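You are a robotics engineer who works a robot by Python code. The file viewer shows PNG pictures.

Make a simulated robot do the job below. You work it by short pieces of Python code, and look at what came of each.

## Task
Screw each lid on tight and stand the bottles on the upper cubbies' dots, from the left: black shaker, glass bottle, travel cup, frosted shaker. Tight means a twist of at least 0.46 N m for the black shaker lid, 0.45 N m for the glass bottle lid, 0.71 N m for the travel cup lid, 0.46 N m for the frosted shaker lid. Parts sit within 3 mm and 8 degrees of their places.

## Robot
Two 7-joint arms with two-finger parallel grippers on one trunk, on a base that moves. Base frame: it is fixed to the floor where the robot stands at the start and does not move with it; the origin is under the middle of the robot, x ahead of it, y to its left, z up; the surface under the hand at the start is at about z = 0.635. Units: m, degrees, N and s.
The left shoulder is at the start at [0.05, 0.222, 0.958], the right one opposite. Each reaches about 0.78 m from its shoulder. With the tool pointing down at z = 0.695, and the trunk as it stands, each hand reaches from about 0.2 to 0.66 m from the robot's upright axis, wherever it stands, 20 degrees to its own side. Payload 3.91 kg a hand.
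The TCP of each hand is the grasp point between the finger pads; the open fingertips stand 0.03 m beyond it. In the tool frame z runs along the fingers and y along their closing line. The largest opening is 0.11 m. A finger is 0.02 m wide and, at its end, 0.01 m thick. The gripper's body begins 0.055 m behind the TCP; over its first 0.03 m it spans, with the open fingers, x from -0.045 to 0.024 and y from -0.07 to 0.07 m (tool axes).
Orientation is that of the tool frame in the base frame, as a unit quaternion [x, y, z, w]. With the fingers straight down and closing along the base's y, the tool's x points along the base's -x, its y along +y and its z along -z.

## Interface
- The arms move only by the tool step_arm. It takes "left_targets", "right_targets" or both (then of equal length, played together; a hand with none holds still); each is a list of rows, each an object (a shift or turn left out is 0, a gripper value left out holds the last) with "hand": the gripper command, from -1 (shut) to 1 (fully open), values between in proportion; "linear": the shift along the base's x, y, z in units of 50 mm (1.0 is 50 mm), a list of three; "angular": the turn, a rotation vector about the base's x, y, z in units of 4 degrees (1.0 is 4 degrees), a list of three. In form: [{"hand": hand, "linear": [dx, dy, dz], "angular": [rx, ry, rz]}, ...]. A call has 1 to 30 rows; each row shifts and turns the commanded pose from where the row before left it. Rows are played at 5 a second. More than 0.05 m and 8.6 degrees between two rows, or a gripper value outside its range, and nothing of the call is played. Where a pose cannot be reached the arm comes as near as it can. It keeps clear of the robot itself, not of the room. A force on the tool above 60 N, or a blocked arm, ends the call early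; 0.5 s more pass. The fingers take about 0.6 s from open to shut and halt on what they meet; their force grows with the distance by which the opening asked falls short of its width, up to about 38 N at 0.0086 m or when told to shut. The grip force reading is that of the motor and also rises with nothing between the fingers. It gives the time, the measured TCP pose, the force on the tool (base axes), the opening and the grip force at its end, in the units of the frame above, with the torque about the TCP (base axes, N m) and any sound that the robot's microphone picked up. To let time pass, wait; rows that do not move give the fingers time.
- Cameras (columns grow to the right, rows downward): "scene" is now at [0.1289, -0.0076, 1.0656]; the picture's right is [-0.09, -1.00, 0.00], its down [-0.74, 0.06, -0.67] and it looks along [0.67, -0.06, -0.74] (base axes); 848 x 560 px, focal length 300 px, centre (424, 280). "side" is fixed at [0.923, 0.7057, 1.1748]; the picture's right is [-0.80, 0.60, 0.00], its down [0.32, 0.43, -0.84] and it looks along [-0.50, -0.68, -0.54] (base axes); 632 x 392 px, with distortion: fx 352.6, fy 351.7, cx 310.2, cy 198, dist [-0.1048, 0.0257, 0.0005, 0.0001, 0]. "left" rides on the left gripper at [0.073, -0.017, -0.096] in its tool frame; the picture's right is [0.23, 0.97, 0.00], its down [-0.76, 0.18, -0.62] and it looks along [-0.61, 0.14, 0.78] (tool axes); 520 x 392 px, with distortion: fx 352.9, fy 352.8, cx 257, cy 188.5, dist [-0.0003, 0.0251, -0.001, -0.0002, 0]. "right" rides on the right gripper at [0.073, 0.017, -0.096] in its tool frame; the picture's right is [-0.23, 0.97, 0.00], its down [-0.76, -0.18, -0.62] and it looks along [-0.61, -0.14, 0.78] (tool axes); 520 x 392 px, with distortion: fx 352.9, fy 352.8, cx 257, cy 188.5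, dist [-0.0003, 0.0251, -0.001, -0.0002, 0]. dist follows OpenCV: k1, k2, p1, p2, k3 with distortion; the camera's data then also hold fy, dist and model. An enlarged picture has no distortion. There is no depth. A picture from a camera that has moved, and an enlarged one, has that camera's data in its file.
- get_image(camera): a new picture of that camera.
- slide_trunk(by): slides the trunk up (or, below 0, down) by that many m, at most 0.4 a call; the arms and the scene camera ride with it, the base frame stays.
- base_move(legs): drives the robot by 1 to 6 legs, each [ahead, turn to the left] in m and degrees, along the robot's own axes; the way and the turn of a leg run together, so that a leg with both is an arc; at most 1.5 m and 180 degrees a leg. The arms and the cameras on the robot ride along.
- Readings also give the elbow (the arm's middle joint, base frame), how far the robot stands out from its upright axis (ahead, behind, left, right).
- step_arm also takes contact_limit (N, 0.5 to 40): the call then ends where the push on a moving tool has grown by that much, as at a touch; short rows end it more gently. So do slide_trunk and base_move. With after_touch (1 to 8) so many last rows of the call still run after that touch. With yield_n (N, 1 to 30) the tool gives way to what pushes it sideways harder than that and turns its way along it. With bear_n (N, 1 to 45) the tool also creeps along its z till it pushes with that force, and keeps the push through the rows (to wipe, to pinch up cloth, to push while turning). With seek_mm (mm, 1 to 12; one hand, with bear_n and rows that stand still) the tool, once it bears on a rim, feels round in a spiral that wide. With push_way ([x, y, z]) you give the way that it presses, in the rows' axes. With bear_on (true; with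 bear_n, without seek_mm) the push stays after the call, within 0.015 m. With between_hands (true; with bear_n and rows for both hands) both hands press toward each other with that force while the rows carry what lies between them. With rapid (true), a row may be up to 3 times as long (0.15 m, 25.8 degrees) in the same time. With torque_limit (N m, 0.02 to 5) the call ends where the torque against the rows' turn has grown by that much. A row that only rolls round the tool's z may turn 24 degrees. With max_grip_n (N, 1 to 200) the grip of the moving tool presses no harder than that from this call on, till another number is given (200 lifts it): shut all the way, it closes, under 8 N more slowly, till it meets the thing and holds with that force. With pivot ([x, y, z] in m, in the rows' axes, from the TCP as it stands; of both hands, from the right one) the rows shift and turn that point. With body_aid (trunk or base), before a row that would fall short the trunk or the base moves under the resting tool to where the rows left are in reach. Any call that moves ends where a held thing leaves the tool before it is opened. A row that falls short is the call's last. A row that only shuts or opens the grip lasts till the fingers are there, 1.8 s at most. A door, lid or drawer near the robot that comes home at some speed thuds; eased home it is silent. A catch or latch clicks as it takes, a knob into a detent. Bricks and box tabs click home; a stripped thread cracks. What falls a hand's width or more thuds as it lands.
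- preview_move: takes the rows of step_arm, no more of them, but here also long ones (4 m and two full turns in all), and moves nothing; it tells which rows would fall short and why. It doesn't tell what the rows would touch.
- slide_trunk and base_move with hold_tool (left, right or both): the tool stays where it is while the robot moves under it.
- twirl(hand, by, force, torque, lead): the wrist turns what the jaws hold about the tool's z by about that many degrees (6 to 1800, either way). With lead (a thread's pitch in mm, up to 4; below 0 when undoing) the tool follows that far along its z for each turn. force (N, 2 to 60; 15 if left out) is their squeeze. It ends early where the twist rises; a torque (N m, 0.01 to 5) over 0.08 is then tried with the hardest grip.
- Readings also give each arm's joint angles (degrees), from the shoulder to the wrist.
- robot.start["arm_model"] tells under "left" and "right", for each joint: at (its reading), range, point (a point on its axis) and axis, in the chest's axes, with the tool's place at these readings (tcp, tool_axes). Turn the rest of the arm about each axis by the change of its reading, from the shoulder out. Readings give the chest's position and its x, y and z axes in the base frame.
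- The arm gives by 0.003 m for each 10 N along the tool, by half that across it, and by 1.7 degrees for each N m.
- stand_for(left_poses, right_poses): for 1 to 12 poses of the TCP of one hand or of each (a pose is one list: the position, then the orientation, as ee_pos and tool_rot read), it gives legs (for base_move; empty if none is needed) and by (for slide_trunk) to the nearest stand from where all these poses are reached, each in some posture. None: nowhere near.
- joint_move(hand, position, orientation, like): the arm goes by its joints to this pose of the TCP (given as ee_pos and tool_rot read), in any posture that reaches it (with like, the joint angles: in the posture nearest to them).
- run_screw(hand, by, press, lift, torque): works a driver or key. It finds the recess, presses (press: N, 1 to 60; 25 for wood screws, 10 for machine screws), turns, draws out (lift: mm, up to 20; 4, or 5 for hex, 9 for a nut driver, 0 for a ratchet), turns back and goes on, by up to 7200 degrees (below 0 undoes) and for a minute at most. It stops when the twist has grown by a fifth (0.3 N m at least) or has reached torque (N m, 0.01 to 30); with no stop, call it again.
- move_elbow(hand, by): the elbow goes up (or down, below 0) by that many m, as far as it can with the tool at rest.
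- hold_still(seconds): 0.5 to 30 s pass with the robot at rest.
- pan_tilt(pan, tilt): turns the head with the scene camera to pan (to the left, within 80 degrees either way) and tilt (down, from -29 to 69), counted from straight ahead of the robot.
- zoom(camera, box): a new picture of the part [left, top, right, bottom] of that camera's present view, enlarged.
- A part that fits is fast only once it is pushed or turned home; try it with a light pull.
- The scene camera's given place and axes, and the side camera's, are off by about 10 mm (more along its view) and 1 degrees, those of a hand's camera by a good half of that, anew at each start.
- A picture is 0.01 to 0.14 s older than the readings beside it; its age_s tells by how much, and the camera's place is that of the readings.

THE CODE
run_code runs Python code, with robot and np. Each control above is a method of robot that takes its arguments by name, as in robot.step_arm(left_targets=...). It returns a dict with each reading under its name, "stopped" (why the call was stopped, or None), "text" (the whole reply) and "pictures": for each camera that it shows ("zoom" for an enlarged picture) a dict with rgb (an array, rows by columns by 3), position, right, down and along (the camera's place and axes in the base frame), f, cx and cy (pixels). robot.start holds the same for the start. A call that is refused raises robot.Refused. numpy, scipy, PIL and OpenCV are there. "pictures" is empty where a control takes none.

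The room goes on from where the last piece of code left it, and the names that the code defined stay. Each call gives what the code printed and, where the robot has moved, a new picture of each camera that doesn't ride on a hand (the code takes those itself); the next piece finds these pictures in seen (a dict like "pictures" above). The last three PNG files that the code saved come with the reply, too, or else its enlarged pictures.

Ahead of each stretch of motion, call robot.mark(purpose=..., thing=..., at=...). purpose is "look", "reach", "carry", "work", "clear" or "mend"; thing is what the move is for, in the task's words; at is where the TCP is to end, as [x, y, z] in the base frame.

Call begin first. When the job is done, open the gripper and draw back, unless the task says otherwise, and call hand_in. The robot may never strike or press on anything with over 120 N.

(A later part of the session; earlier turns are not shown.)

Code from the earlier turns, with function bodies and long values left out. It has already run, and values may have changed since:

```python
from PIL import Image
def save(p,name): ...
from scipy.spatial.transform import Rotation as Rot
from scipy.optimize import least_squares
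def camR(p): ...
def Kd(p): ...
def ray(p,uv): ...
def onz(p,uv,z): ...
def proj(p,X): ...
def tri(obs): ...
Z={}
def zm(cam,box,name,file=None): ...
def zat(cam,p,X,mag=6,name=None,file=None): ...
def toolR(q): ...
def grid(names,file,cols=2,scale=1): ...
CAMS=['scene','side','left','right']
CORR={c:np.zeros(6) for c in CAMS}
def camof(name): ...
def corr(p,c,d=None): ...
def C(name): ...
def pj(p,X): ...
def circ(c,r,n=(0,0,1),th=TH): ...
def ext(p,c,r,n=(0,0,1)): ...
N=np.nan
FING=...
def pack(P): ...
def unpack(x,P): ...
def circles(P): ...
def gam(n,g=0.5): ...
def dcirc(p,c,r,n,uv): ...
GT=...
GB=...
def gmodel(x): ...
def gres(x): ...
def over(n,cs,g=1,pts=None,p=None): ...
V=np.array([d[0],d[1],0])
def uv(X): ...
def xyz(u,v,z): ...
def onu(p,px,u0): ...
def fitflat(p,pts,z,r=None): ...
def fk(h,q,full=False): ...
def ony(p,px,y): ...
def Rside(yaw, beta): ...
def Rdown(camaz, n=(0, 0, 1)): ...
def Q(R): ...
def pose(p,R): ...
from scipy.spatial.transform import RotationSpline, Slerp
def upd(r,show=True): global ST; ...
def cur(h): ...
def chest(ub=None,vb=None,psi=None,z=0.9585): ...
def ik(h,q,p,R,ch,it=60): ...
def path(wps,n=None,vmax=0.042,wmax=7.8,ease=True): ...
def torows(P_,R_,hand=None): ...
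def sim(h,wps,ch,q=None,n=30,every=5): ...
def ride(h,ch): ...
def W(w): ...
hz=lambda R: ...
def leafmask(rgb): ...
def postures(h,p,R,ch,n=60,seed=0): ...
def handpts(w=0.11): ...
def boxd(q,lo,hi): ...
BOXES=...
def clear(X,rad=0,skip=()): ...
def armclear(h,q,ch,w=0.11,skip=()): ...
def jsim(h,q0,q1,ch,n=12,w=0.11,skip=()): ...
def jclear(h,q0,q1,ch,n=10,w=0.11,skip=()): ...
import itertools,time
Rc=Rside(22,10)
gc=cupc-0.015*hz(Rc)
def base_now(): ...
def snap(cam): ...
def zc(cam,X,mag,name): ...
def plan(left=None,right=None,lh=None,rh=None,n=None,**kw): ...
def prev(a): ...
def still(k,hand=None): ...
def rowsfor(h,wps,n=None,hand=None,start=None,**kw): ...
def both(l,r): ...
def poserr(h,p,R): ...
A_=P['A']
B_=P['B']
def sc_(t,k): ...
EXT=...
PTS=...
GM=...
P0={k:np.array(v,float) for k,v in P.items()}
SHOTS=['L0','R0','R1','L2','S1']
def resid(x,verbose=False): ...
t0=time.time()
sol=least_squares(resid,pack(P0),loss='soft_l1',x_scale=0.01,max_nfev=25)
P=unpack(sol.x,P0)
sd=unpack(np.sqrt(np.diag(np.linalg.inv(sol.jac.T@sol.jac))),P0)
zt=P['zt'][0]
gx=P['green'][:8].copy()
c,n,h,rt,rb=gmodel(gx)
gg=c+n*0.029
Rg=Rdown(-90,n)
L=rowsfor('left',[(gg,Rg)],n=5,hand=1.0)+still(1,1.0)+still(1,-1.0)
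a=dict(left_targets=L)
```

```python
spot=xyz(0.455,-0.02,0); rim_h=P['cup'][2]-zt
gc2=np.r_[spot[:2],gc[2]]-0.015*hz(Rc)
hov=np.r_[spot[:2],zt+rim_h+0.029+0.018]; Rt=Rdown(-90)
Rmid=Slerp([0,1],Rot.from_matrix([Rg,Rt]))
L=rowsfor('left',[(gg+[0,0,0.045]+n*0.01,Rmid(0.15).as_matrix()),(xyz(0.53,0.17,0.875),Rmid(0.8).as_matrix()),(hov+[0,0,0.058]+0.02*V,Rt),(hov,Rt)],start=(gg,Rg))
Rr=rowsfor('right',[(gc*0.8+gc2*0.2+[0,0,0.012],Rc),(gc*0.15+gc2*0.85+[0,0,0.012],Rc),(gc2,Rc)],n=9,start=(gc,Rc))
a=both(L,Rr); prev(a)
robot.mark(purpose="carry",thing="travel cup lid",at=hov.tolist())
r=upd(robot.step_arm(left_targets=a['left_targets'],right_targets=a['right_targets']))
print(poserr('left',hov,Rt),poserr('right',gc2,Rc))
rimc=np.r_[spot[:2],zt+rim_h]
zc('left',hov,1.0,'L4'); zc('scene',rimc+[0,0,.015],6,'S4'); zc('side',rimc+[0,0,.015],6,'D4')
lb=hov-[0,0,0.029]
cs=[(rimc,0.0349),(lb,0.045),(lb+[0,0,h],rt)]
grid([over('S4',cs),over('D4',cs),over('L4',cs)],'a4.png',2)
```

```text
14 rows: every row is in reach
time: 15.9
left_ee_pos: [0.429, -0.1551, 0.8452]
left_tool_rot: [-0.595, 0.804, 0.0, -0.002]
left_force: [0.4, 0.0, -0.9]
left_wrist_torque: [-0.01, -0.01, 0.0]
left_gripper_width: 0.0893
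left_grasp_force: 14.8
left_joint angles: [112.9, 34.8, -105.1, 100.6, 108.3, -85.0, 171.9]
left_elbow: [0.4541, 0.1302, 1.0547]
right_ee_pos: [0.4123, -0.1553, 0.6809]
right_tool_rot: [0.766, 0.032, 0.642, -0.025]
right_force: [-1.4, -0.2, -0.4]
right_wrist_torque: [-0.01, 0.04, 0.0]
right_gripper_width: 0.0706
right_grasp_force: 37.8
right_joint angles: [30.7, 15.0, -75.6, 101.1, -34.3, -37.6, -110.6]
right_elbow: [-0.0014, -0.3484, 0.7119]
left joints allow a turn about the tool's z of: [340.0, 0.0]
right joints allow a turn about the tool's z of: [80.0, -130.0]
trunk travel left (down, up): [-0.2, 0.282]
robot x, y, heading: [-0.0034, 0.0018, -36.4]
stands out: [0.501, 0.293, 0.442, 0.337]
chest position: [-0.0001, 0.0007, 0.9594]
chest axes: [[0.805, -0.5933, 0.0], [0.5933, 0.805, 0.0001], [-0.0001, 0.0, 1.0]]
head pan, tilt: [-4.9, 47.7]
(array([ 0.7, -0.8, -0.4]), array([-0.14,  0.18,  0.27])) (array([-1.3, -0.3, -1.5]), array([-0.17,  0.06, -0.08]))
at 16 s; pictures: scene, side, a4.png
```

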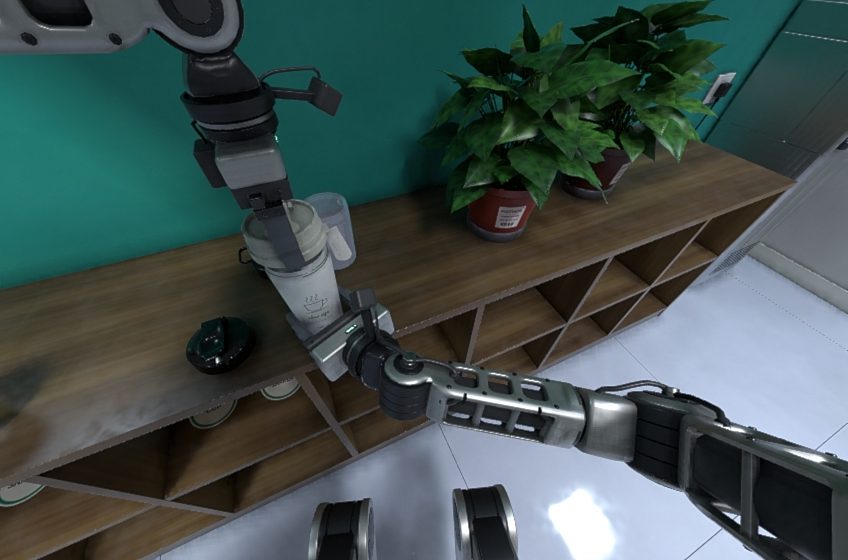

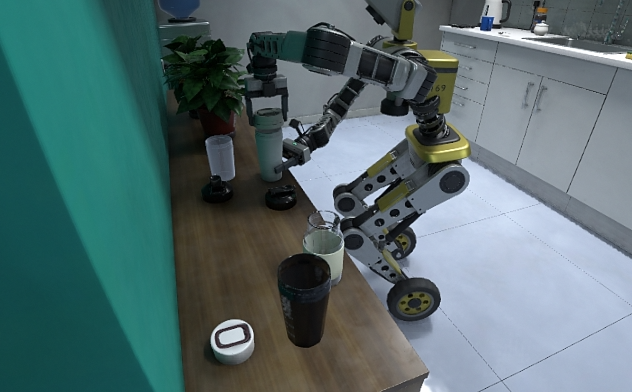

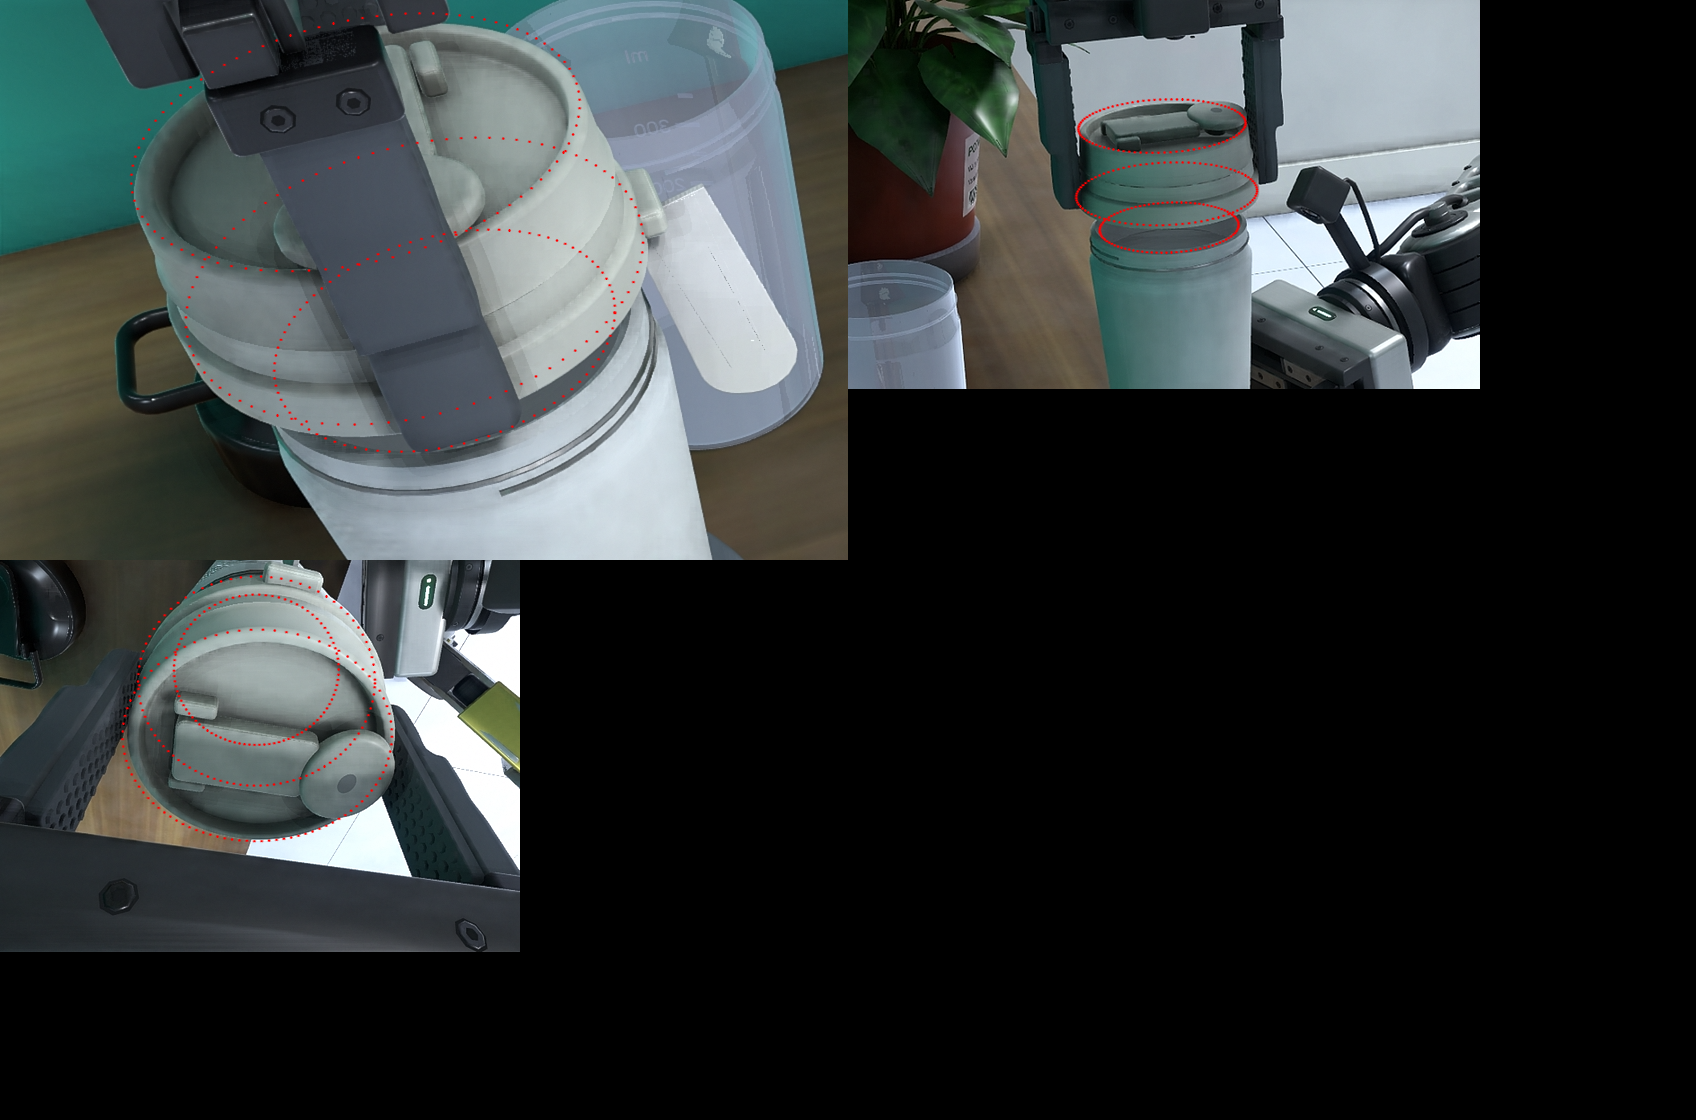

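```python
zc('side',rimc+[0,0,.015],12,'D4b')
save({'rgb':gam('S4',0.8)},'a5.png')
Image.fromarray(gam('D4b',0.6)).resize((1264,784),Image.LANCZOS).save('a6.png'); print(Z['D4b']['rgb'].shape)
Image.fromarray(gam('L4',0.8)).resize((1040,784),Image.LANCZOS).save('a7.png')
```

```text
(389, 632, 3)
at 16 s; pictures: a5.png, a6.png, a7.png
```

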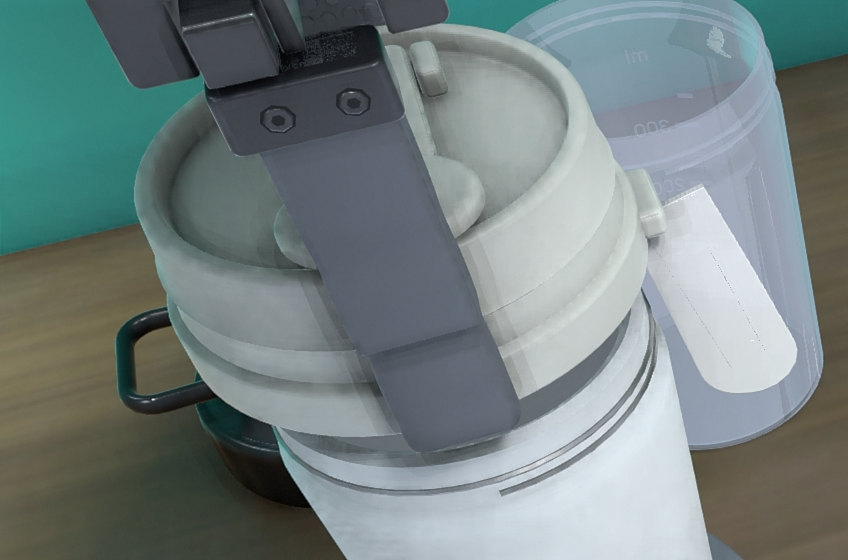

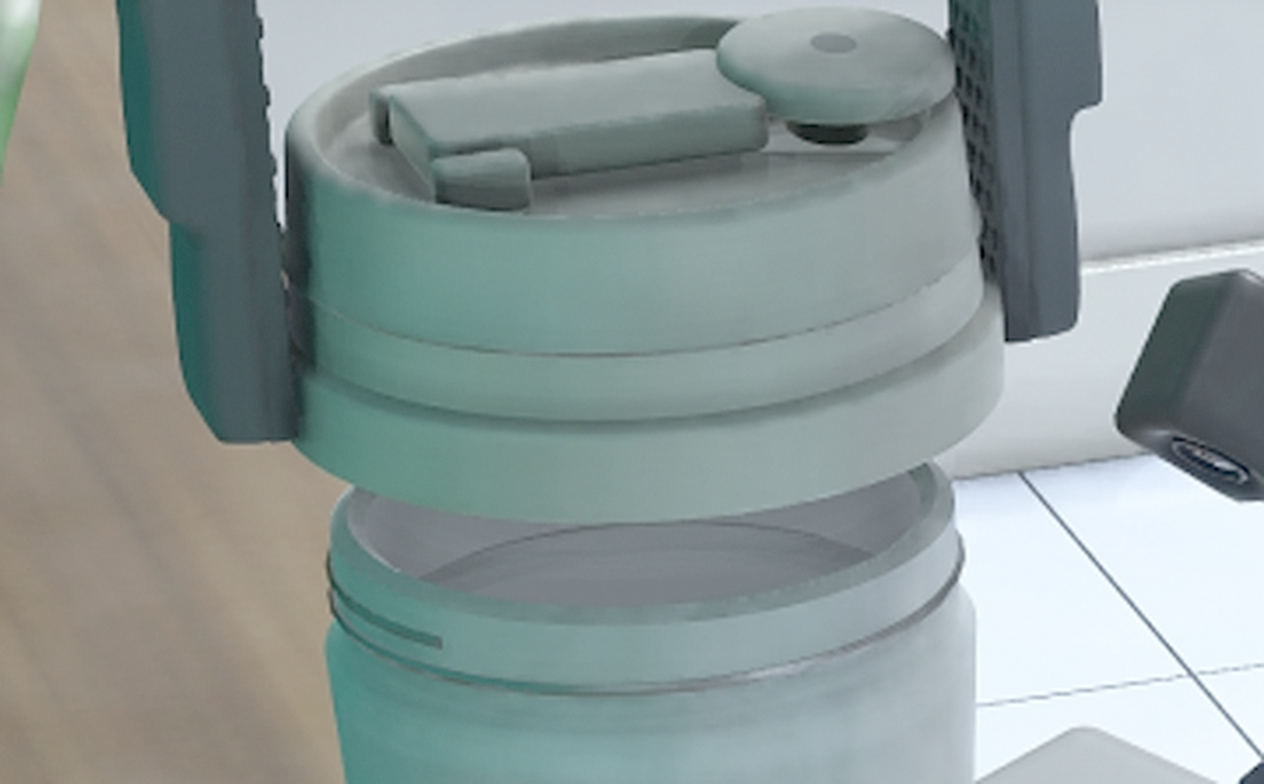

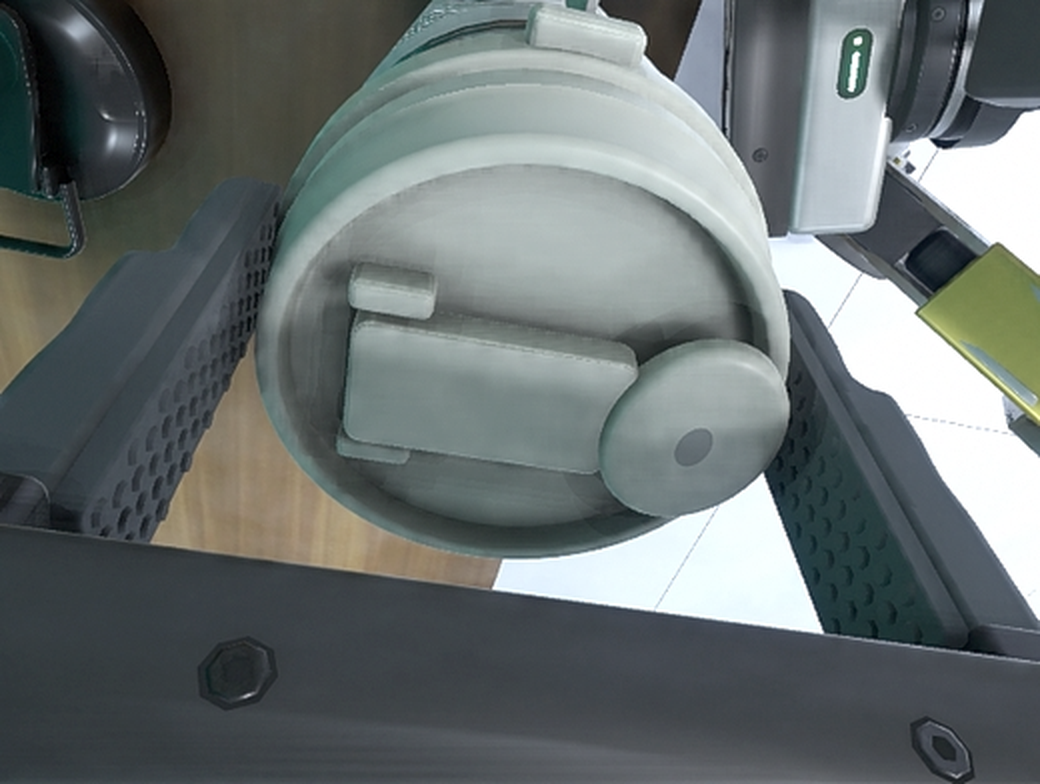

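```python
TH2=np.linspace(0,2*np.pi,721)
def S_(pts,kx,ky=None): return [(x/kx,y/(ky or kx)) for x,y in pts]
def fitbody(obs,c0,tilt=True,free=None):
    """obs: list of (picture, height along axis, radius, pixel points)"""
    def f(x):
        nn=np.array([x[3],x[4],1.]) if tilt else np.array([0,0,1.]); nn/=np.linalg.norm(nn)
        r=[dcirc(C(k),x[:3]+nn*hh,rr+(x[5] if free else 0),nn,pts)/Z[k]['f']*np.linalg.norm(x[:3]-Z[k]['position'])*1000 for k,hh,rr,pts in obs]
        return np.r_[np.concatenate(r),x[3:5]*3,x[5]*10]
    s=least_squares(f,[*c0,0,0,0],x_scale=0.01,loss='soft_l1',f_scale=0.3); x=s.x
    print('centre uvz',uv(x[:3]),'tilt deg (u,v)',np.degrees(uv([x[3],x[4],0])[:2]).round(2),'dr',round(x[5],4),'rms mm',np.sqrt((s.fun[:-3]**2).mean()).round(2))
    return x
ky=784/389
lidobs=[('D4b',0,0.045,S_([(310,458),(370,492),(460,514),(580,521),(700,517),(820,498),(920,463),(985,415),(1003,385)],2,ky)),
('D4b',0.0206,0.0437,S_([(330,317),(420,344),(560,354),(700,350),(820,327),(920,287)],2,ky)),
('D4b',h,rt,S_([(287,140),(310,100),(400,57),(520,28),(660,15)],2,ky)),
('S4',0,0.045,[(200,378),(240,415),(300,433),(370,437),(535,391),(600,340),(636,290),(648,250)]),
('S4',0.0206,0.0437,[(190,316),(250,344),(330,351),(500,309),(560,260),(604,208)]),
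('S4',h,rt,[(135,195),(150,145),(185,106),(420,24),(500,31),(560,62)])]
xl=fitbody(lidobs,lb,free=True)
xl2=fitbody([('L4',h,rt,S_([(256,340),(275,420),(330,492),(420,545),(510,557),(600,545)],2)),('L4',0.0206,0.0437,S_([(540,84),(440,98),(360,138),(640,103),(720,160)],2)),('L4',0,0.045,S_([(330,130),(700,100),(750,175)],2))],lb)
xc=fitbody([('D4b',0,0.0349,S_([(400,572),(480,596),(620,608),(760,595),(870,557),(925,505)],2,ky)),('D4b',-0.001,0.0398,S_([(331,535),(955,505)],2,ky)),
('S4',0,0.0349,[(320,446),(370,453),(530,420),(590,375),(622,330)]),('S4',-0.001,0.0398,[(340,463),(400,467),(520,438),(600,386),(635,325)])],rimc,tilt=False)
print('TCP',uv(cur('left')[0]),'lid-cup mm',uv(xl[:3]-xc[:3])*1000)
```

```text
centre uvz [ 0.4539 -0.0196  0.8143] tilt deg (u,v) [ 0.55 -0.18] dr 0.0001 rms mm 0.44
centre uvz [ 0.4526 -0.0202  0.8159] tilt deg (u,v) [0.76 1.16] dr 0.0 rms mm 0.53
centre uvz [ 0.4545 -0.02    0.7994] tilt deg (u,v) [0. 0.] dr 0.0 rms mm 1.08
TCP [ 0.4557 -0.0208  0.8452] lid-cup mm [-0.6573  0.3483 14.92  ]
at 16 s; pictures: none, as the robot has not moved
```

```python
d=xyz(0.0006,-0.0002,0)
rows=[{'linear':((d+[0,0,-0.005])/0.05).tolist()}]+[{'linear':[0,0,-0.1]} for _ in range(6)]
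robot.mark(purpose="carry",thing="travel cup lid",at=(hov-[0,0,0.026]).tolist())
r=upd(robot.step_arm(left_targets=rows,contact_limit=4))
print('lid bottom below rim mm',(xc[2]-(xl[2]+cur('left')[0][2]-0.8452))*1000)
zc('scene',rimc+[0,0,.0],5,'S5'); zc('side',rimc+[0,0,.0],7,'D5')
grid([gam('S5',.8),gam('D5',.7)],'a8.png',2)
```

```text
time: 17.4
left_ee_pos: [0.4298, -0.1548, 0.8304]
left_tool_rot: [-0.595, 0.804, 0.0, -0.002]
left_force: [-0.1, -0.1, -0.9]
left_wrist_torque: [-0.02, 0.03, 0.02]
left_gripper_width: 0.0893
left_grasp_force: 14.2
left_joint angles: [111.1, 35.1, -105.7, 101.1, 106.6, -83.6, 172.1]
left_elbow: [0.4568, 0.1309, 1.0445]
right_ee_pos: [0.4124, -0.155, 0.6809]
right_tool_rot: [0.765, 0.032, 0.642, -0.027]
right_force: [0.3, -0.5, -1.5]
right_wrist_torque: [0.0, 0.03, -0.03]
right_gripper_width: 0.0706
right_grasp_force: 38.1
right_joint angles: [30.7, 15.0, -75.7, 101.2, -34.1, -37.7, -110.6]
right_elbow: [-0.0014, -0.3484, 0.7119]
left joints allow a turn about the tool's z of: [340.0, 0.0]
trunk travel left (down, up): [-0.201, 0.282]
robot x, y, heading: [-0.0034, 0.0018, -36.4]
stands out: [0.502, 0.293, 0.444, 0.337]
chest position: [0.0, 0.0006, 0.9592]
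chest axes: [[0.805, -0.5933, -0.0002], [0.5933, 0.805, -0.0001], [0.0002, 0.0, 1.0]]
head pan, tilt: [-4.9, 47.7]
stopped in row 5 (left hand): the force on the tool changed by as much as was asked; the commanded pose now lies on the row's line, as far along as the tool got
lid bottom below rim mm -0.11995955048416107
at 17 s; pictures: scene, side, a8.png
```

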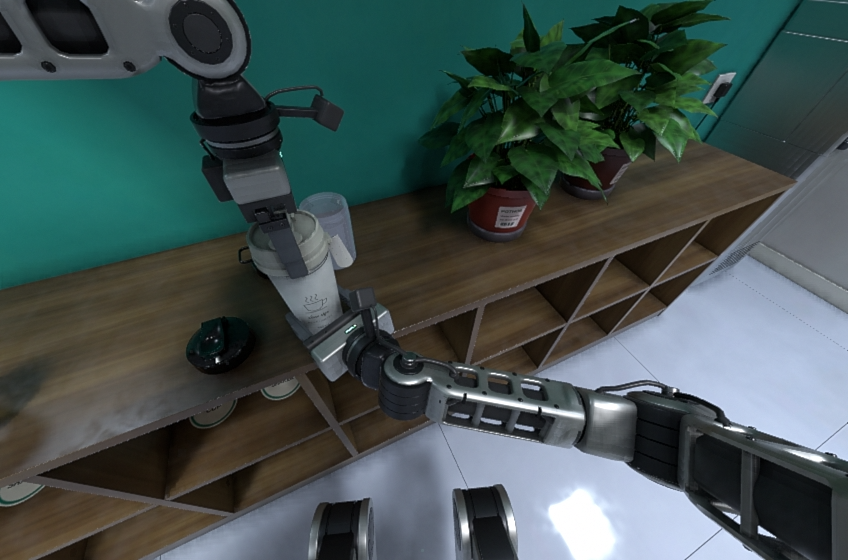

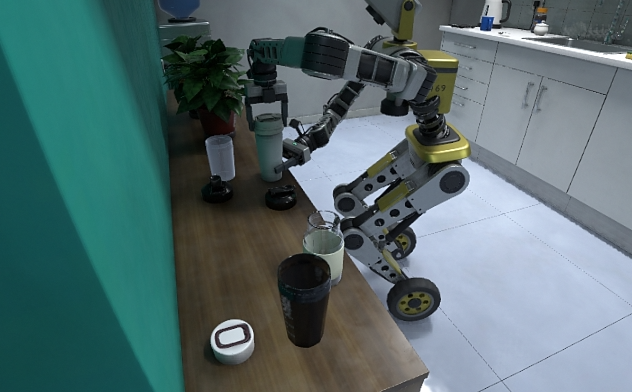

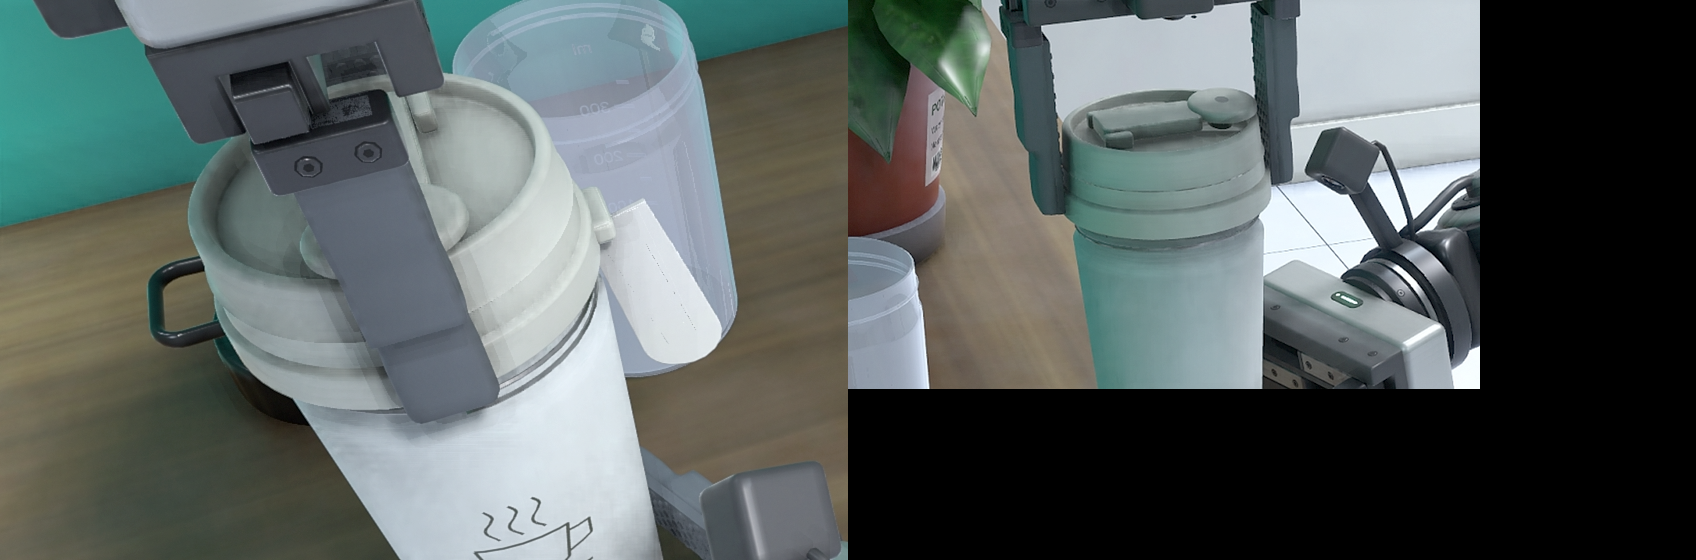

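```python
robot.mark(purpose="work",thing="travel cup lid",at=(hov-[0,0,0.026]).tolist())
r=upd(robot.step_arm(left_targets=still(2),bear_n=8,seek_mm=3))
print('lid bottom below rim mm',(xc[2]-(xl[2]+cur('left')[0][2]-0.8452))*1000, uv(cur('left')[0]))
zc('scene',rimc+[0,0,.0],5,'S5'); zc('side',rimc+[0,0,.0],7,'D5')
grid([gam('S5',.8),gam('D5',.7)],'a9.png',2)
```

```text
time: 35.3
left_ee_pos: [0.4276, -0.1534, 0.8169]
left_tool_rot: [-0.59, 0.807, -0.006, -0.002]
left_force: [1.0, -3.5, 8.3]
left_mean force: [-1.06, -1.44, 6.9]
left_wrist_torque: [-0.09, -0.11, 0.09]
left_gripper_width: 0.0893
left_grasp_force: 13.7
left_joint angles: [112.8, 34.7, -110.0, 102.6, 106.7, -79.3, 171.9]
left_elbow: [0.456, 0.1348, 1.0509]
right_ee_pos: [0.4129, -0.155, 0.6811]
right_tool_rot: [0.766, 0.035, 0.642, -0.022]
right_force: [-0.9, 2.8, -2.8]
right_mean force: [0.84, 1.73, -2.76]
right_wrist_torque: [-0.34, 0.08, -0.05]
right_gripper_width: 0.0706
right_grasp_force: 38.2
right_joint angles: [30.9, 14.9, -75.9, 101.2, -34.1, -38.1, -111.0]
right_elbow: [-0.0014, -0.3484, 0.7119]
left joints allow a turn about the tool's z of: [340.0, 0.0]
the left tool went since the first touch: [-0.0013, 0.0009, 0.0]
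trunk travel left (down, up): [-0.201, 0.282]
robot x, y, heading: [-0.0034, 0.0017, -36.4]
stands out: [0.498, 0.293, 0.444, 0.336]
chest position: [-0.0003, 0.0007, 0.9593]
chest axes: [[0.8049, -0.5934, 0.0002], [0.5934, 0.8049, 0.0001], [-0.0003, 0.0, 1.0]]
head pan, tilt: [-4.9, 47.7]
lid bottom below rim mm 13.380040449515906 [ 0.4539 -0.0196  0.8169]
at 35 s; pictures: scene, side, a9.png
```

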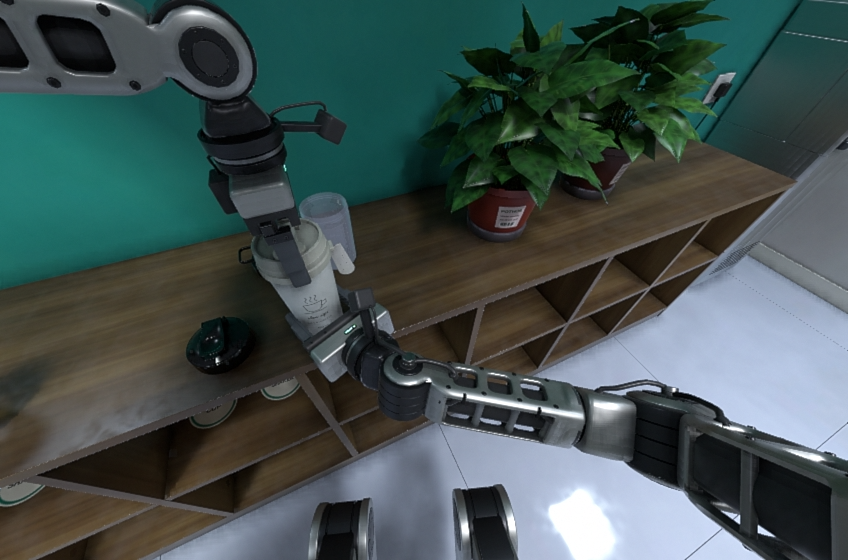

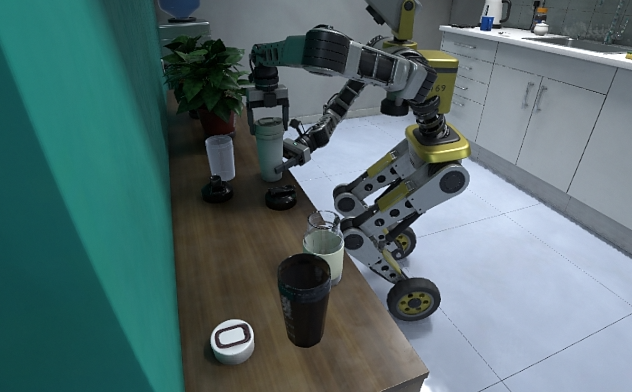

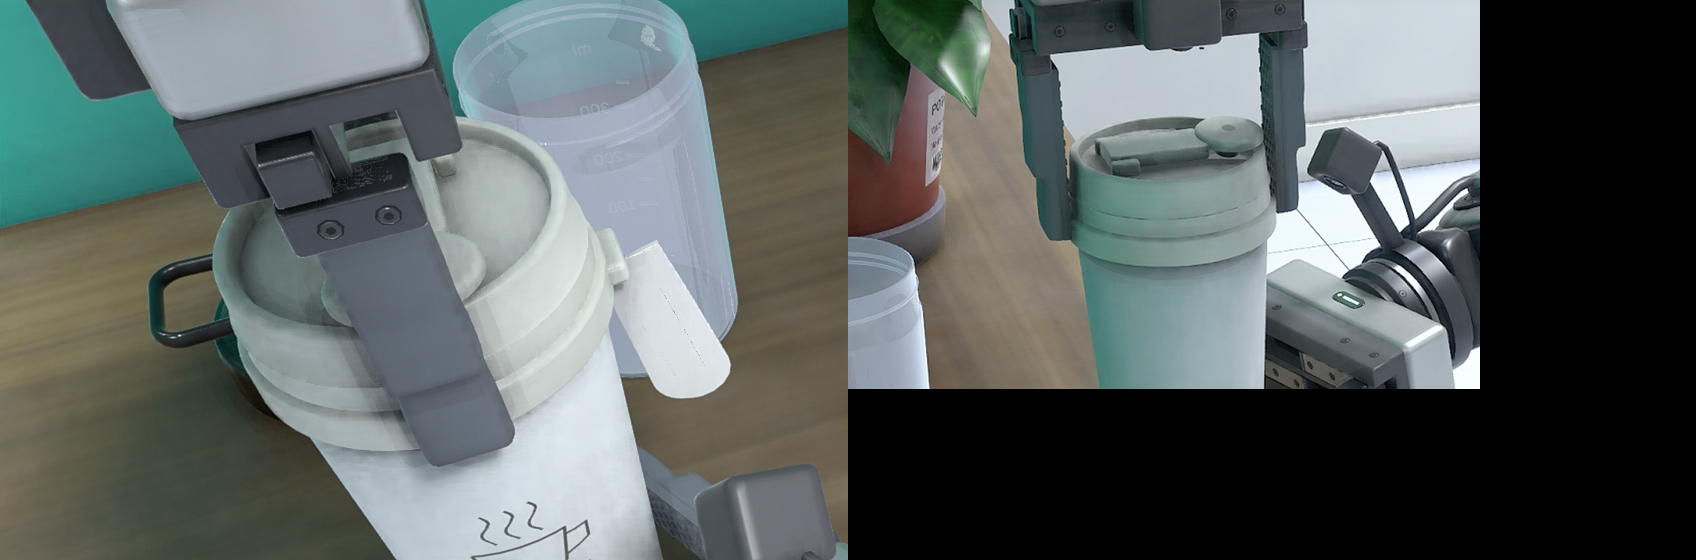

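```python
def roll(degs): return [{'angular':[0,0,-d/4.]} for d in degs]
def camaz(h):
    R=cur(h)[1]; x=uv(R[:,0]); return np.degrees(np.arctan2(x[1],x[0]))
def brief(r,hs=('left','right')):
    print('t',r['time'],'stopped:',r['stopped'])
    for l in r['text'].split('\n'):
        if not l.startswith(('time','left_','right_','trunk travel','robot x','stands','chest','head')): print('  ',l)
    for h in hs:
        print(h,'uvz',uv(cur(h)[0]),'F',r[h+'_force'],'Fm',r.get(h+'_mean force'),'T',r[h+'_wrist_torque'],'w',r[h+'_gripper_width'],'g',r[h+'_grasp_force'],'\n   q',r[h+'_joint angles'],'camaz',round(camaz(h),1),'z',uv(cur(h)[1][:,2]).round(3),'elbow',uv(r[h+'_elbow']).round(3))
def step(**k):
    r=upd(robot.step_arm(**k),False); brief(r); return r
r=step(left_targets=roll([10,18]+[22]*13+[14,6]),bear_n=5,torque_limit=0.25)
zc('scene',rimc+[0,0,-.02],4,'S5'); zc('side',rimc+[0,0,-.02],6,'D5')
grid([gam('S5',.8),gam('D5',.7)],'b1.png',2)
```

```text
t 38.7 stopped: stopped in row 14 (left hand): the torque grew by the amount asked; the commanded pose is now the measured one
   left joints allow a turn about the tool's z of: [90.0, -250.0]
   stopped in row 14 (left hand): the torque grew by the amount asked; the commanded pose is now the measured one
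left uvz [ 0.4534 -0.0187  0.8147] F [-0.7, 1.3, 1.0] Fm None T [-0.09, 0.08, -0.63] w 0.0892 g 14.4 
   q [94.5, 37.2, -87.0, 103.0, 94.4, -94.3, -79.4] camaz 15.4 z [ 0.004 -0.007 -1.   ] elbow [0.407 0.269 0.979]
right uvz [ 0.4402 -0.0257  0.6809] F [1.0, 0.1, -2.5] Fm None T [0.23, 0.03, 0.58] w 0.0702 g 36.0 
   q [31.1, 15.3, -75.9, 101.3, -33.8, -37.1, -110.7] camaz 24.2 z [ 0.909  0.38  -0.172] elbow [ 0.101 -0.335  0.71 ]
at 39 s; pictures: scene, side, b1.png
```

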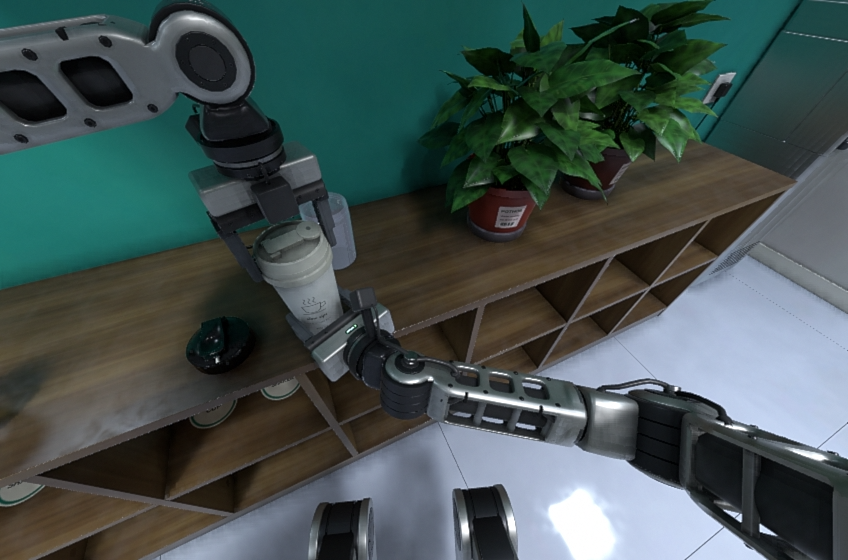

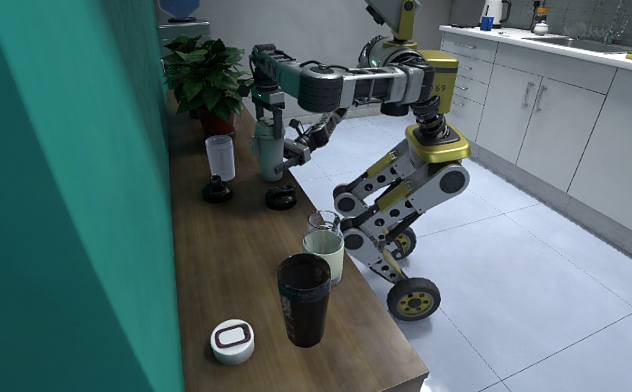

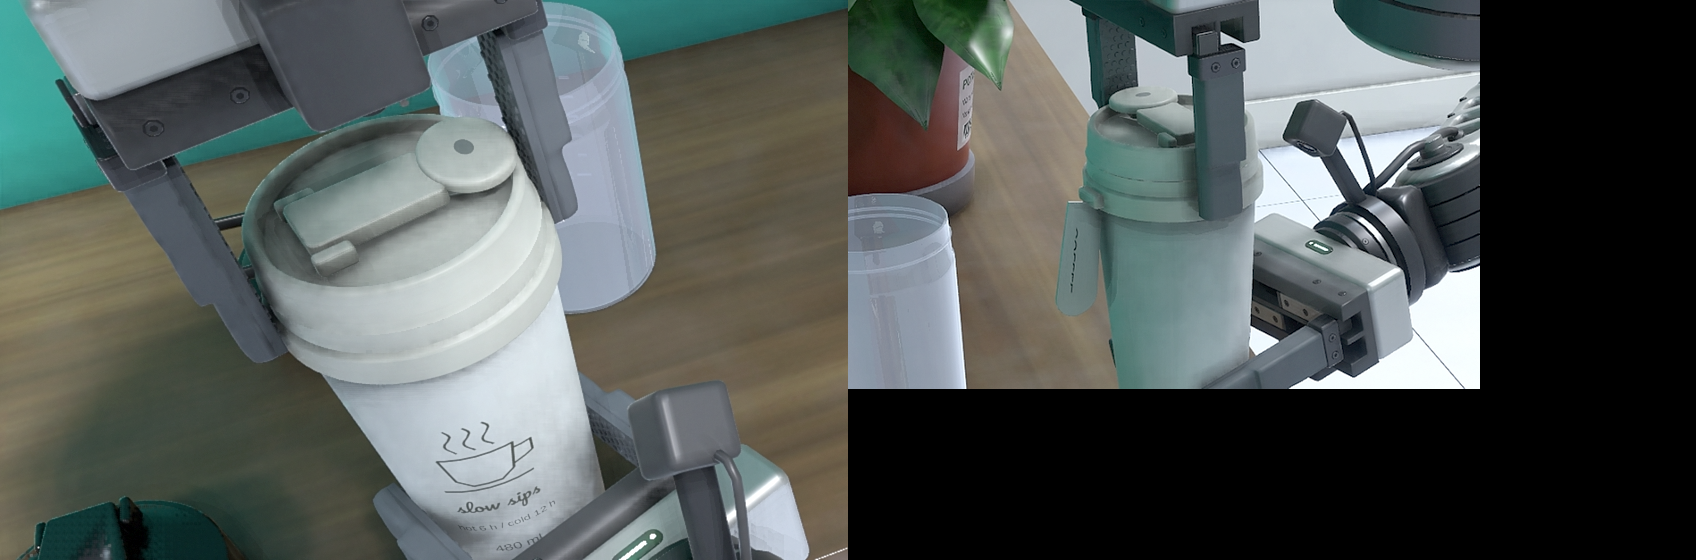

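```python
zc('left',hov,1.0,'L6')
grid([gam('L4',.8),gam('L6',.8)],'b2.png',2)
az0=camaz('left')
r=step(left_targets=still(1,-1.0)+roll([1.5]*6),max_grip_n=200)
print('turned',az0-camaz('left'))
```

```text
t 40.5 stopped: None
   left joints allow a turn about the tool's z of: [80.0, -260.0]
left uvz [ 0.454  -0.0186  0.8138] F [-2.0, 0.3, 0.7] Fm None T [-0.09, 0.12, 0.71] w 0.0888 g 35.9 
   q [94.1, 37.0, -86.5, 102.6, 94.3, -94.7, -86.3] camaz 8.9 z [ 0.004 -0.007 -1.   ] elbow [0.408 0.265 0.977]
right uvz [ 0.4395 -0.0265  0.6809] F [1.7, -0.4, -3.2] Fm None T [0.11, 0.06, -0.69] w 0.0701 g 35.0 
   q [29.9, 14.3, -75.5, 101.3, -35.5, -39.6, -110.8] camaz 23.4 z [ 0.925  0.339 -0.174] elbow [ 0.097 -0.327  0.708]
turned 6.542006969570441
at 40 s; pictures: scene, side, b2.png
```

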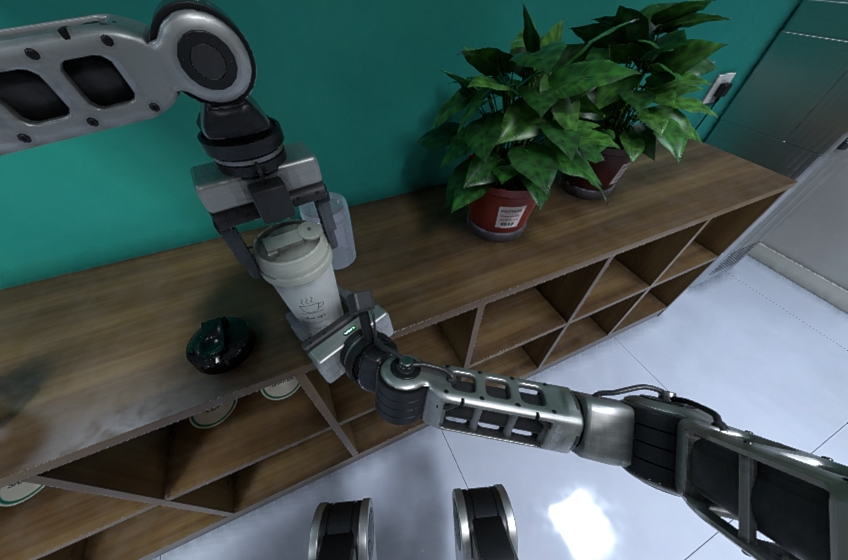

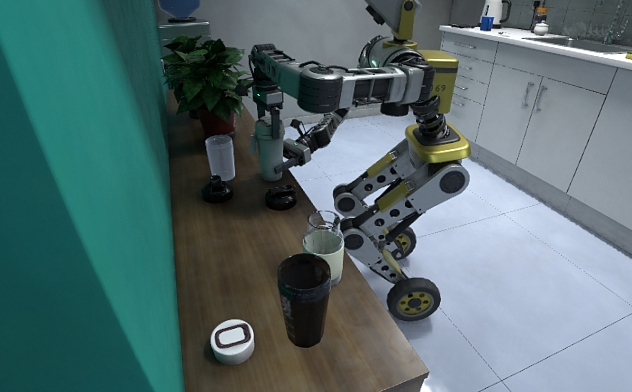

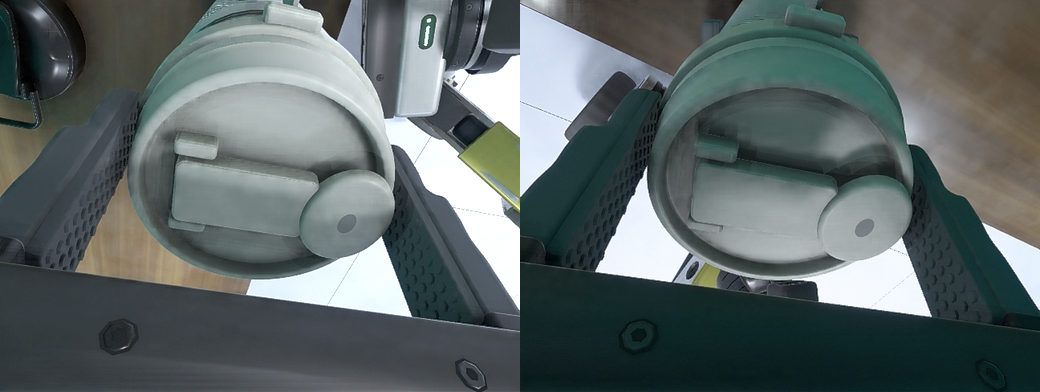

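```python
az0=camaz('left'); zc('scene',rimc+[0,0,-.03],4,'S6')
r=step(left_targets=roll([1.0]*2))
print('turned',az0-camaz('left'))
zc('scene',rimc+[0,0,-.03],4,'S7'); grid(['S6','S7'],'b3.png',2)
```

```text
t 41.1 stopped: None
   left joints allow a turn about the tool's z of: [80.0, -260.0]
left uvz [ 0.4543 -0.0187  0.8137] F [-1.5, -0.4, -0.2] Fm None T [-0.13, 0.14, 0.8] w 0.0888 g 36.3 
   q [94.0, 36.9, -86.5, 102.5, 94.2, -94.8, -88.0] camaz 7.1 z [ 0.005 -0.005 -1.   ] elbow [0.408 0.265 0.977]
right uvz [ 0.4397 -0.0263  0.6807] F [0.1, 0.4, -2.6] Fm None T [0.13, -0.02, -0.79] w 0.0698 g 34.8 
   q [29.7, 14.2, -75.3, 101.1, -36.1, -39.5, -110.5] camaz 23.6 z [ 0.924  0.342 -0.169] elbow [ 0.1   -0.327  0.707]
turned 1.8369259610647388
at 41 s; pictures: scene, side, b3.png
```

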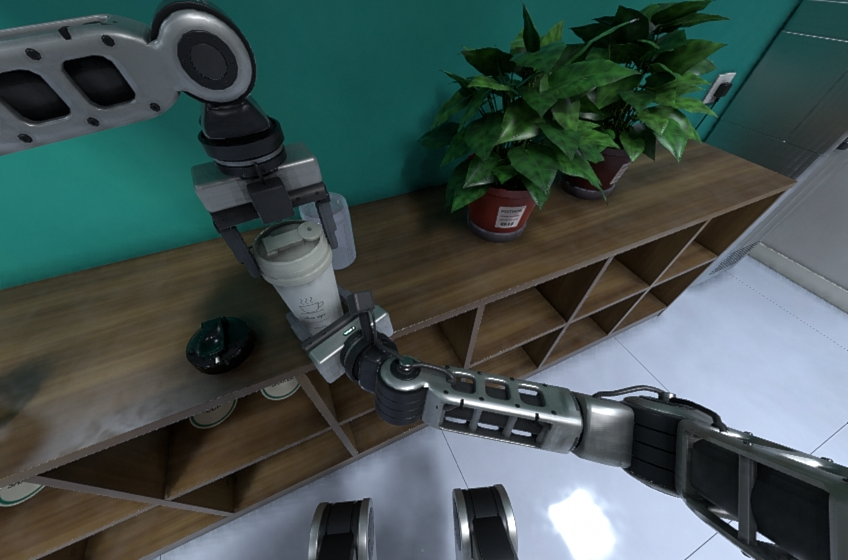

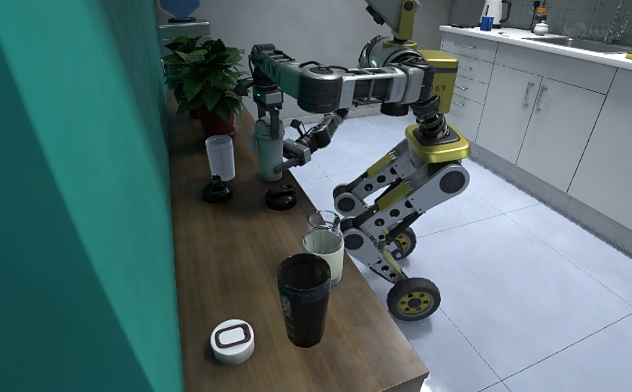

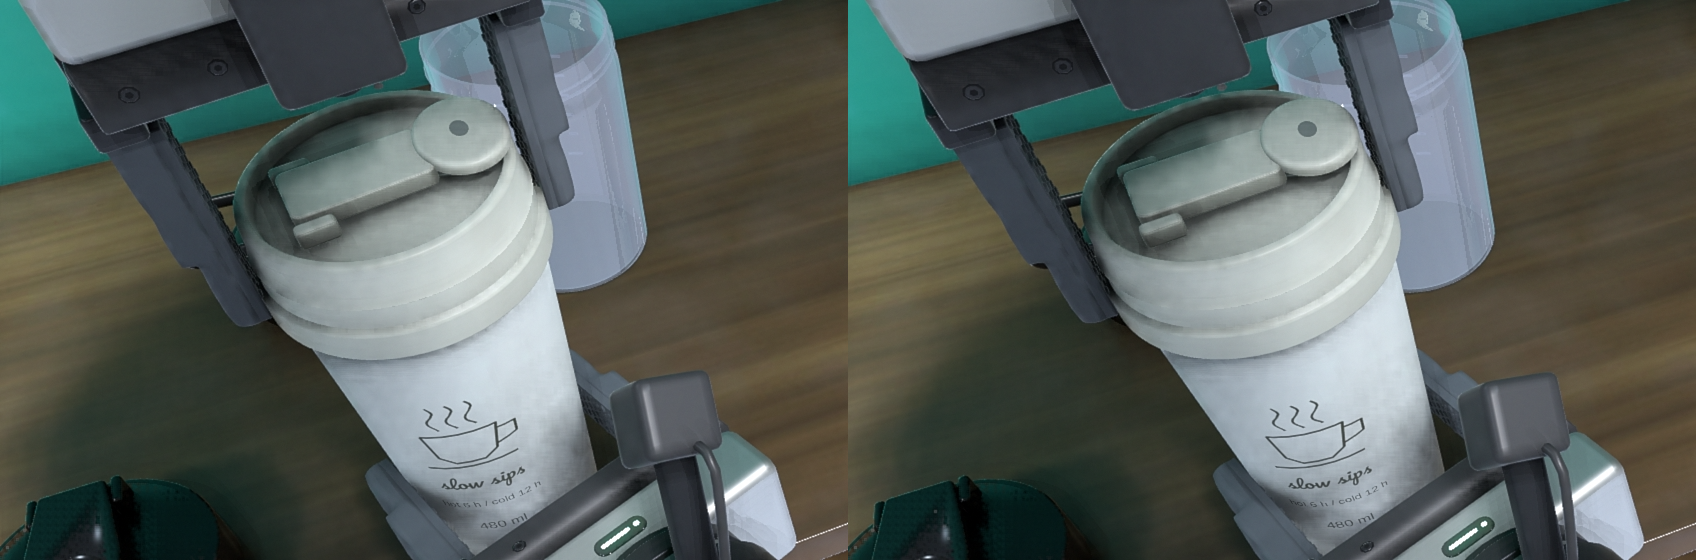

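```python
az0=camaz('left')
r=step(left_targets=roll([1.4]*3))
print('turned',az0-camaz('left'))
zc('scene',rimc+[0,0,-.03],4,'S8'); grid(['S7','S8'],'b4.png',2)
```

```text
t 41.9 stopped: None
   left joints allow a turn about the tool's z of: [70.0, -260.0]
left uvz [ 0.454  -0.0184  0.8137] F [-0.2, -1.3, 0.5] Fm None T [-0.14, -0.06, 1.02] w 0.0888 g 36.3 
   q [94.7, 37.2, -87.5, 102.9, 94.4, -93.8, -92.8] camaz 2.1 z [ 0.008 -0.011 -1.   ] elbow [0.408 0.266 0.978]
right uvz [ 0.44   -0.0266  0.6809] F [-0.2, 1.2, -3.6] Fm None T [-0.03, 0.04, -1.0] w 0.0697 g 35.4 
   q [30.2, 14.3, -75.7, 101.2, -35.1, -39.7, -111.2] camaz 26.1 z [ 0.922  0.343 -0.18 ] elbow [ 0.1   -0.327  0.709]
turned 4.959985383396964
at 42 s; pictures: scene, side, b4.png
```

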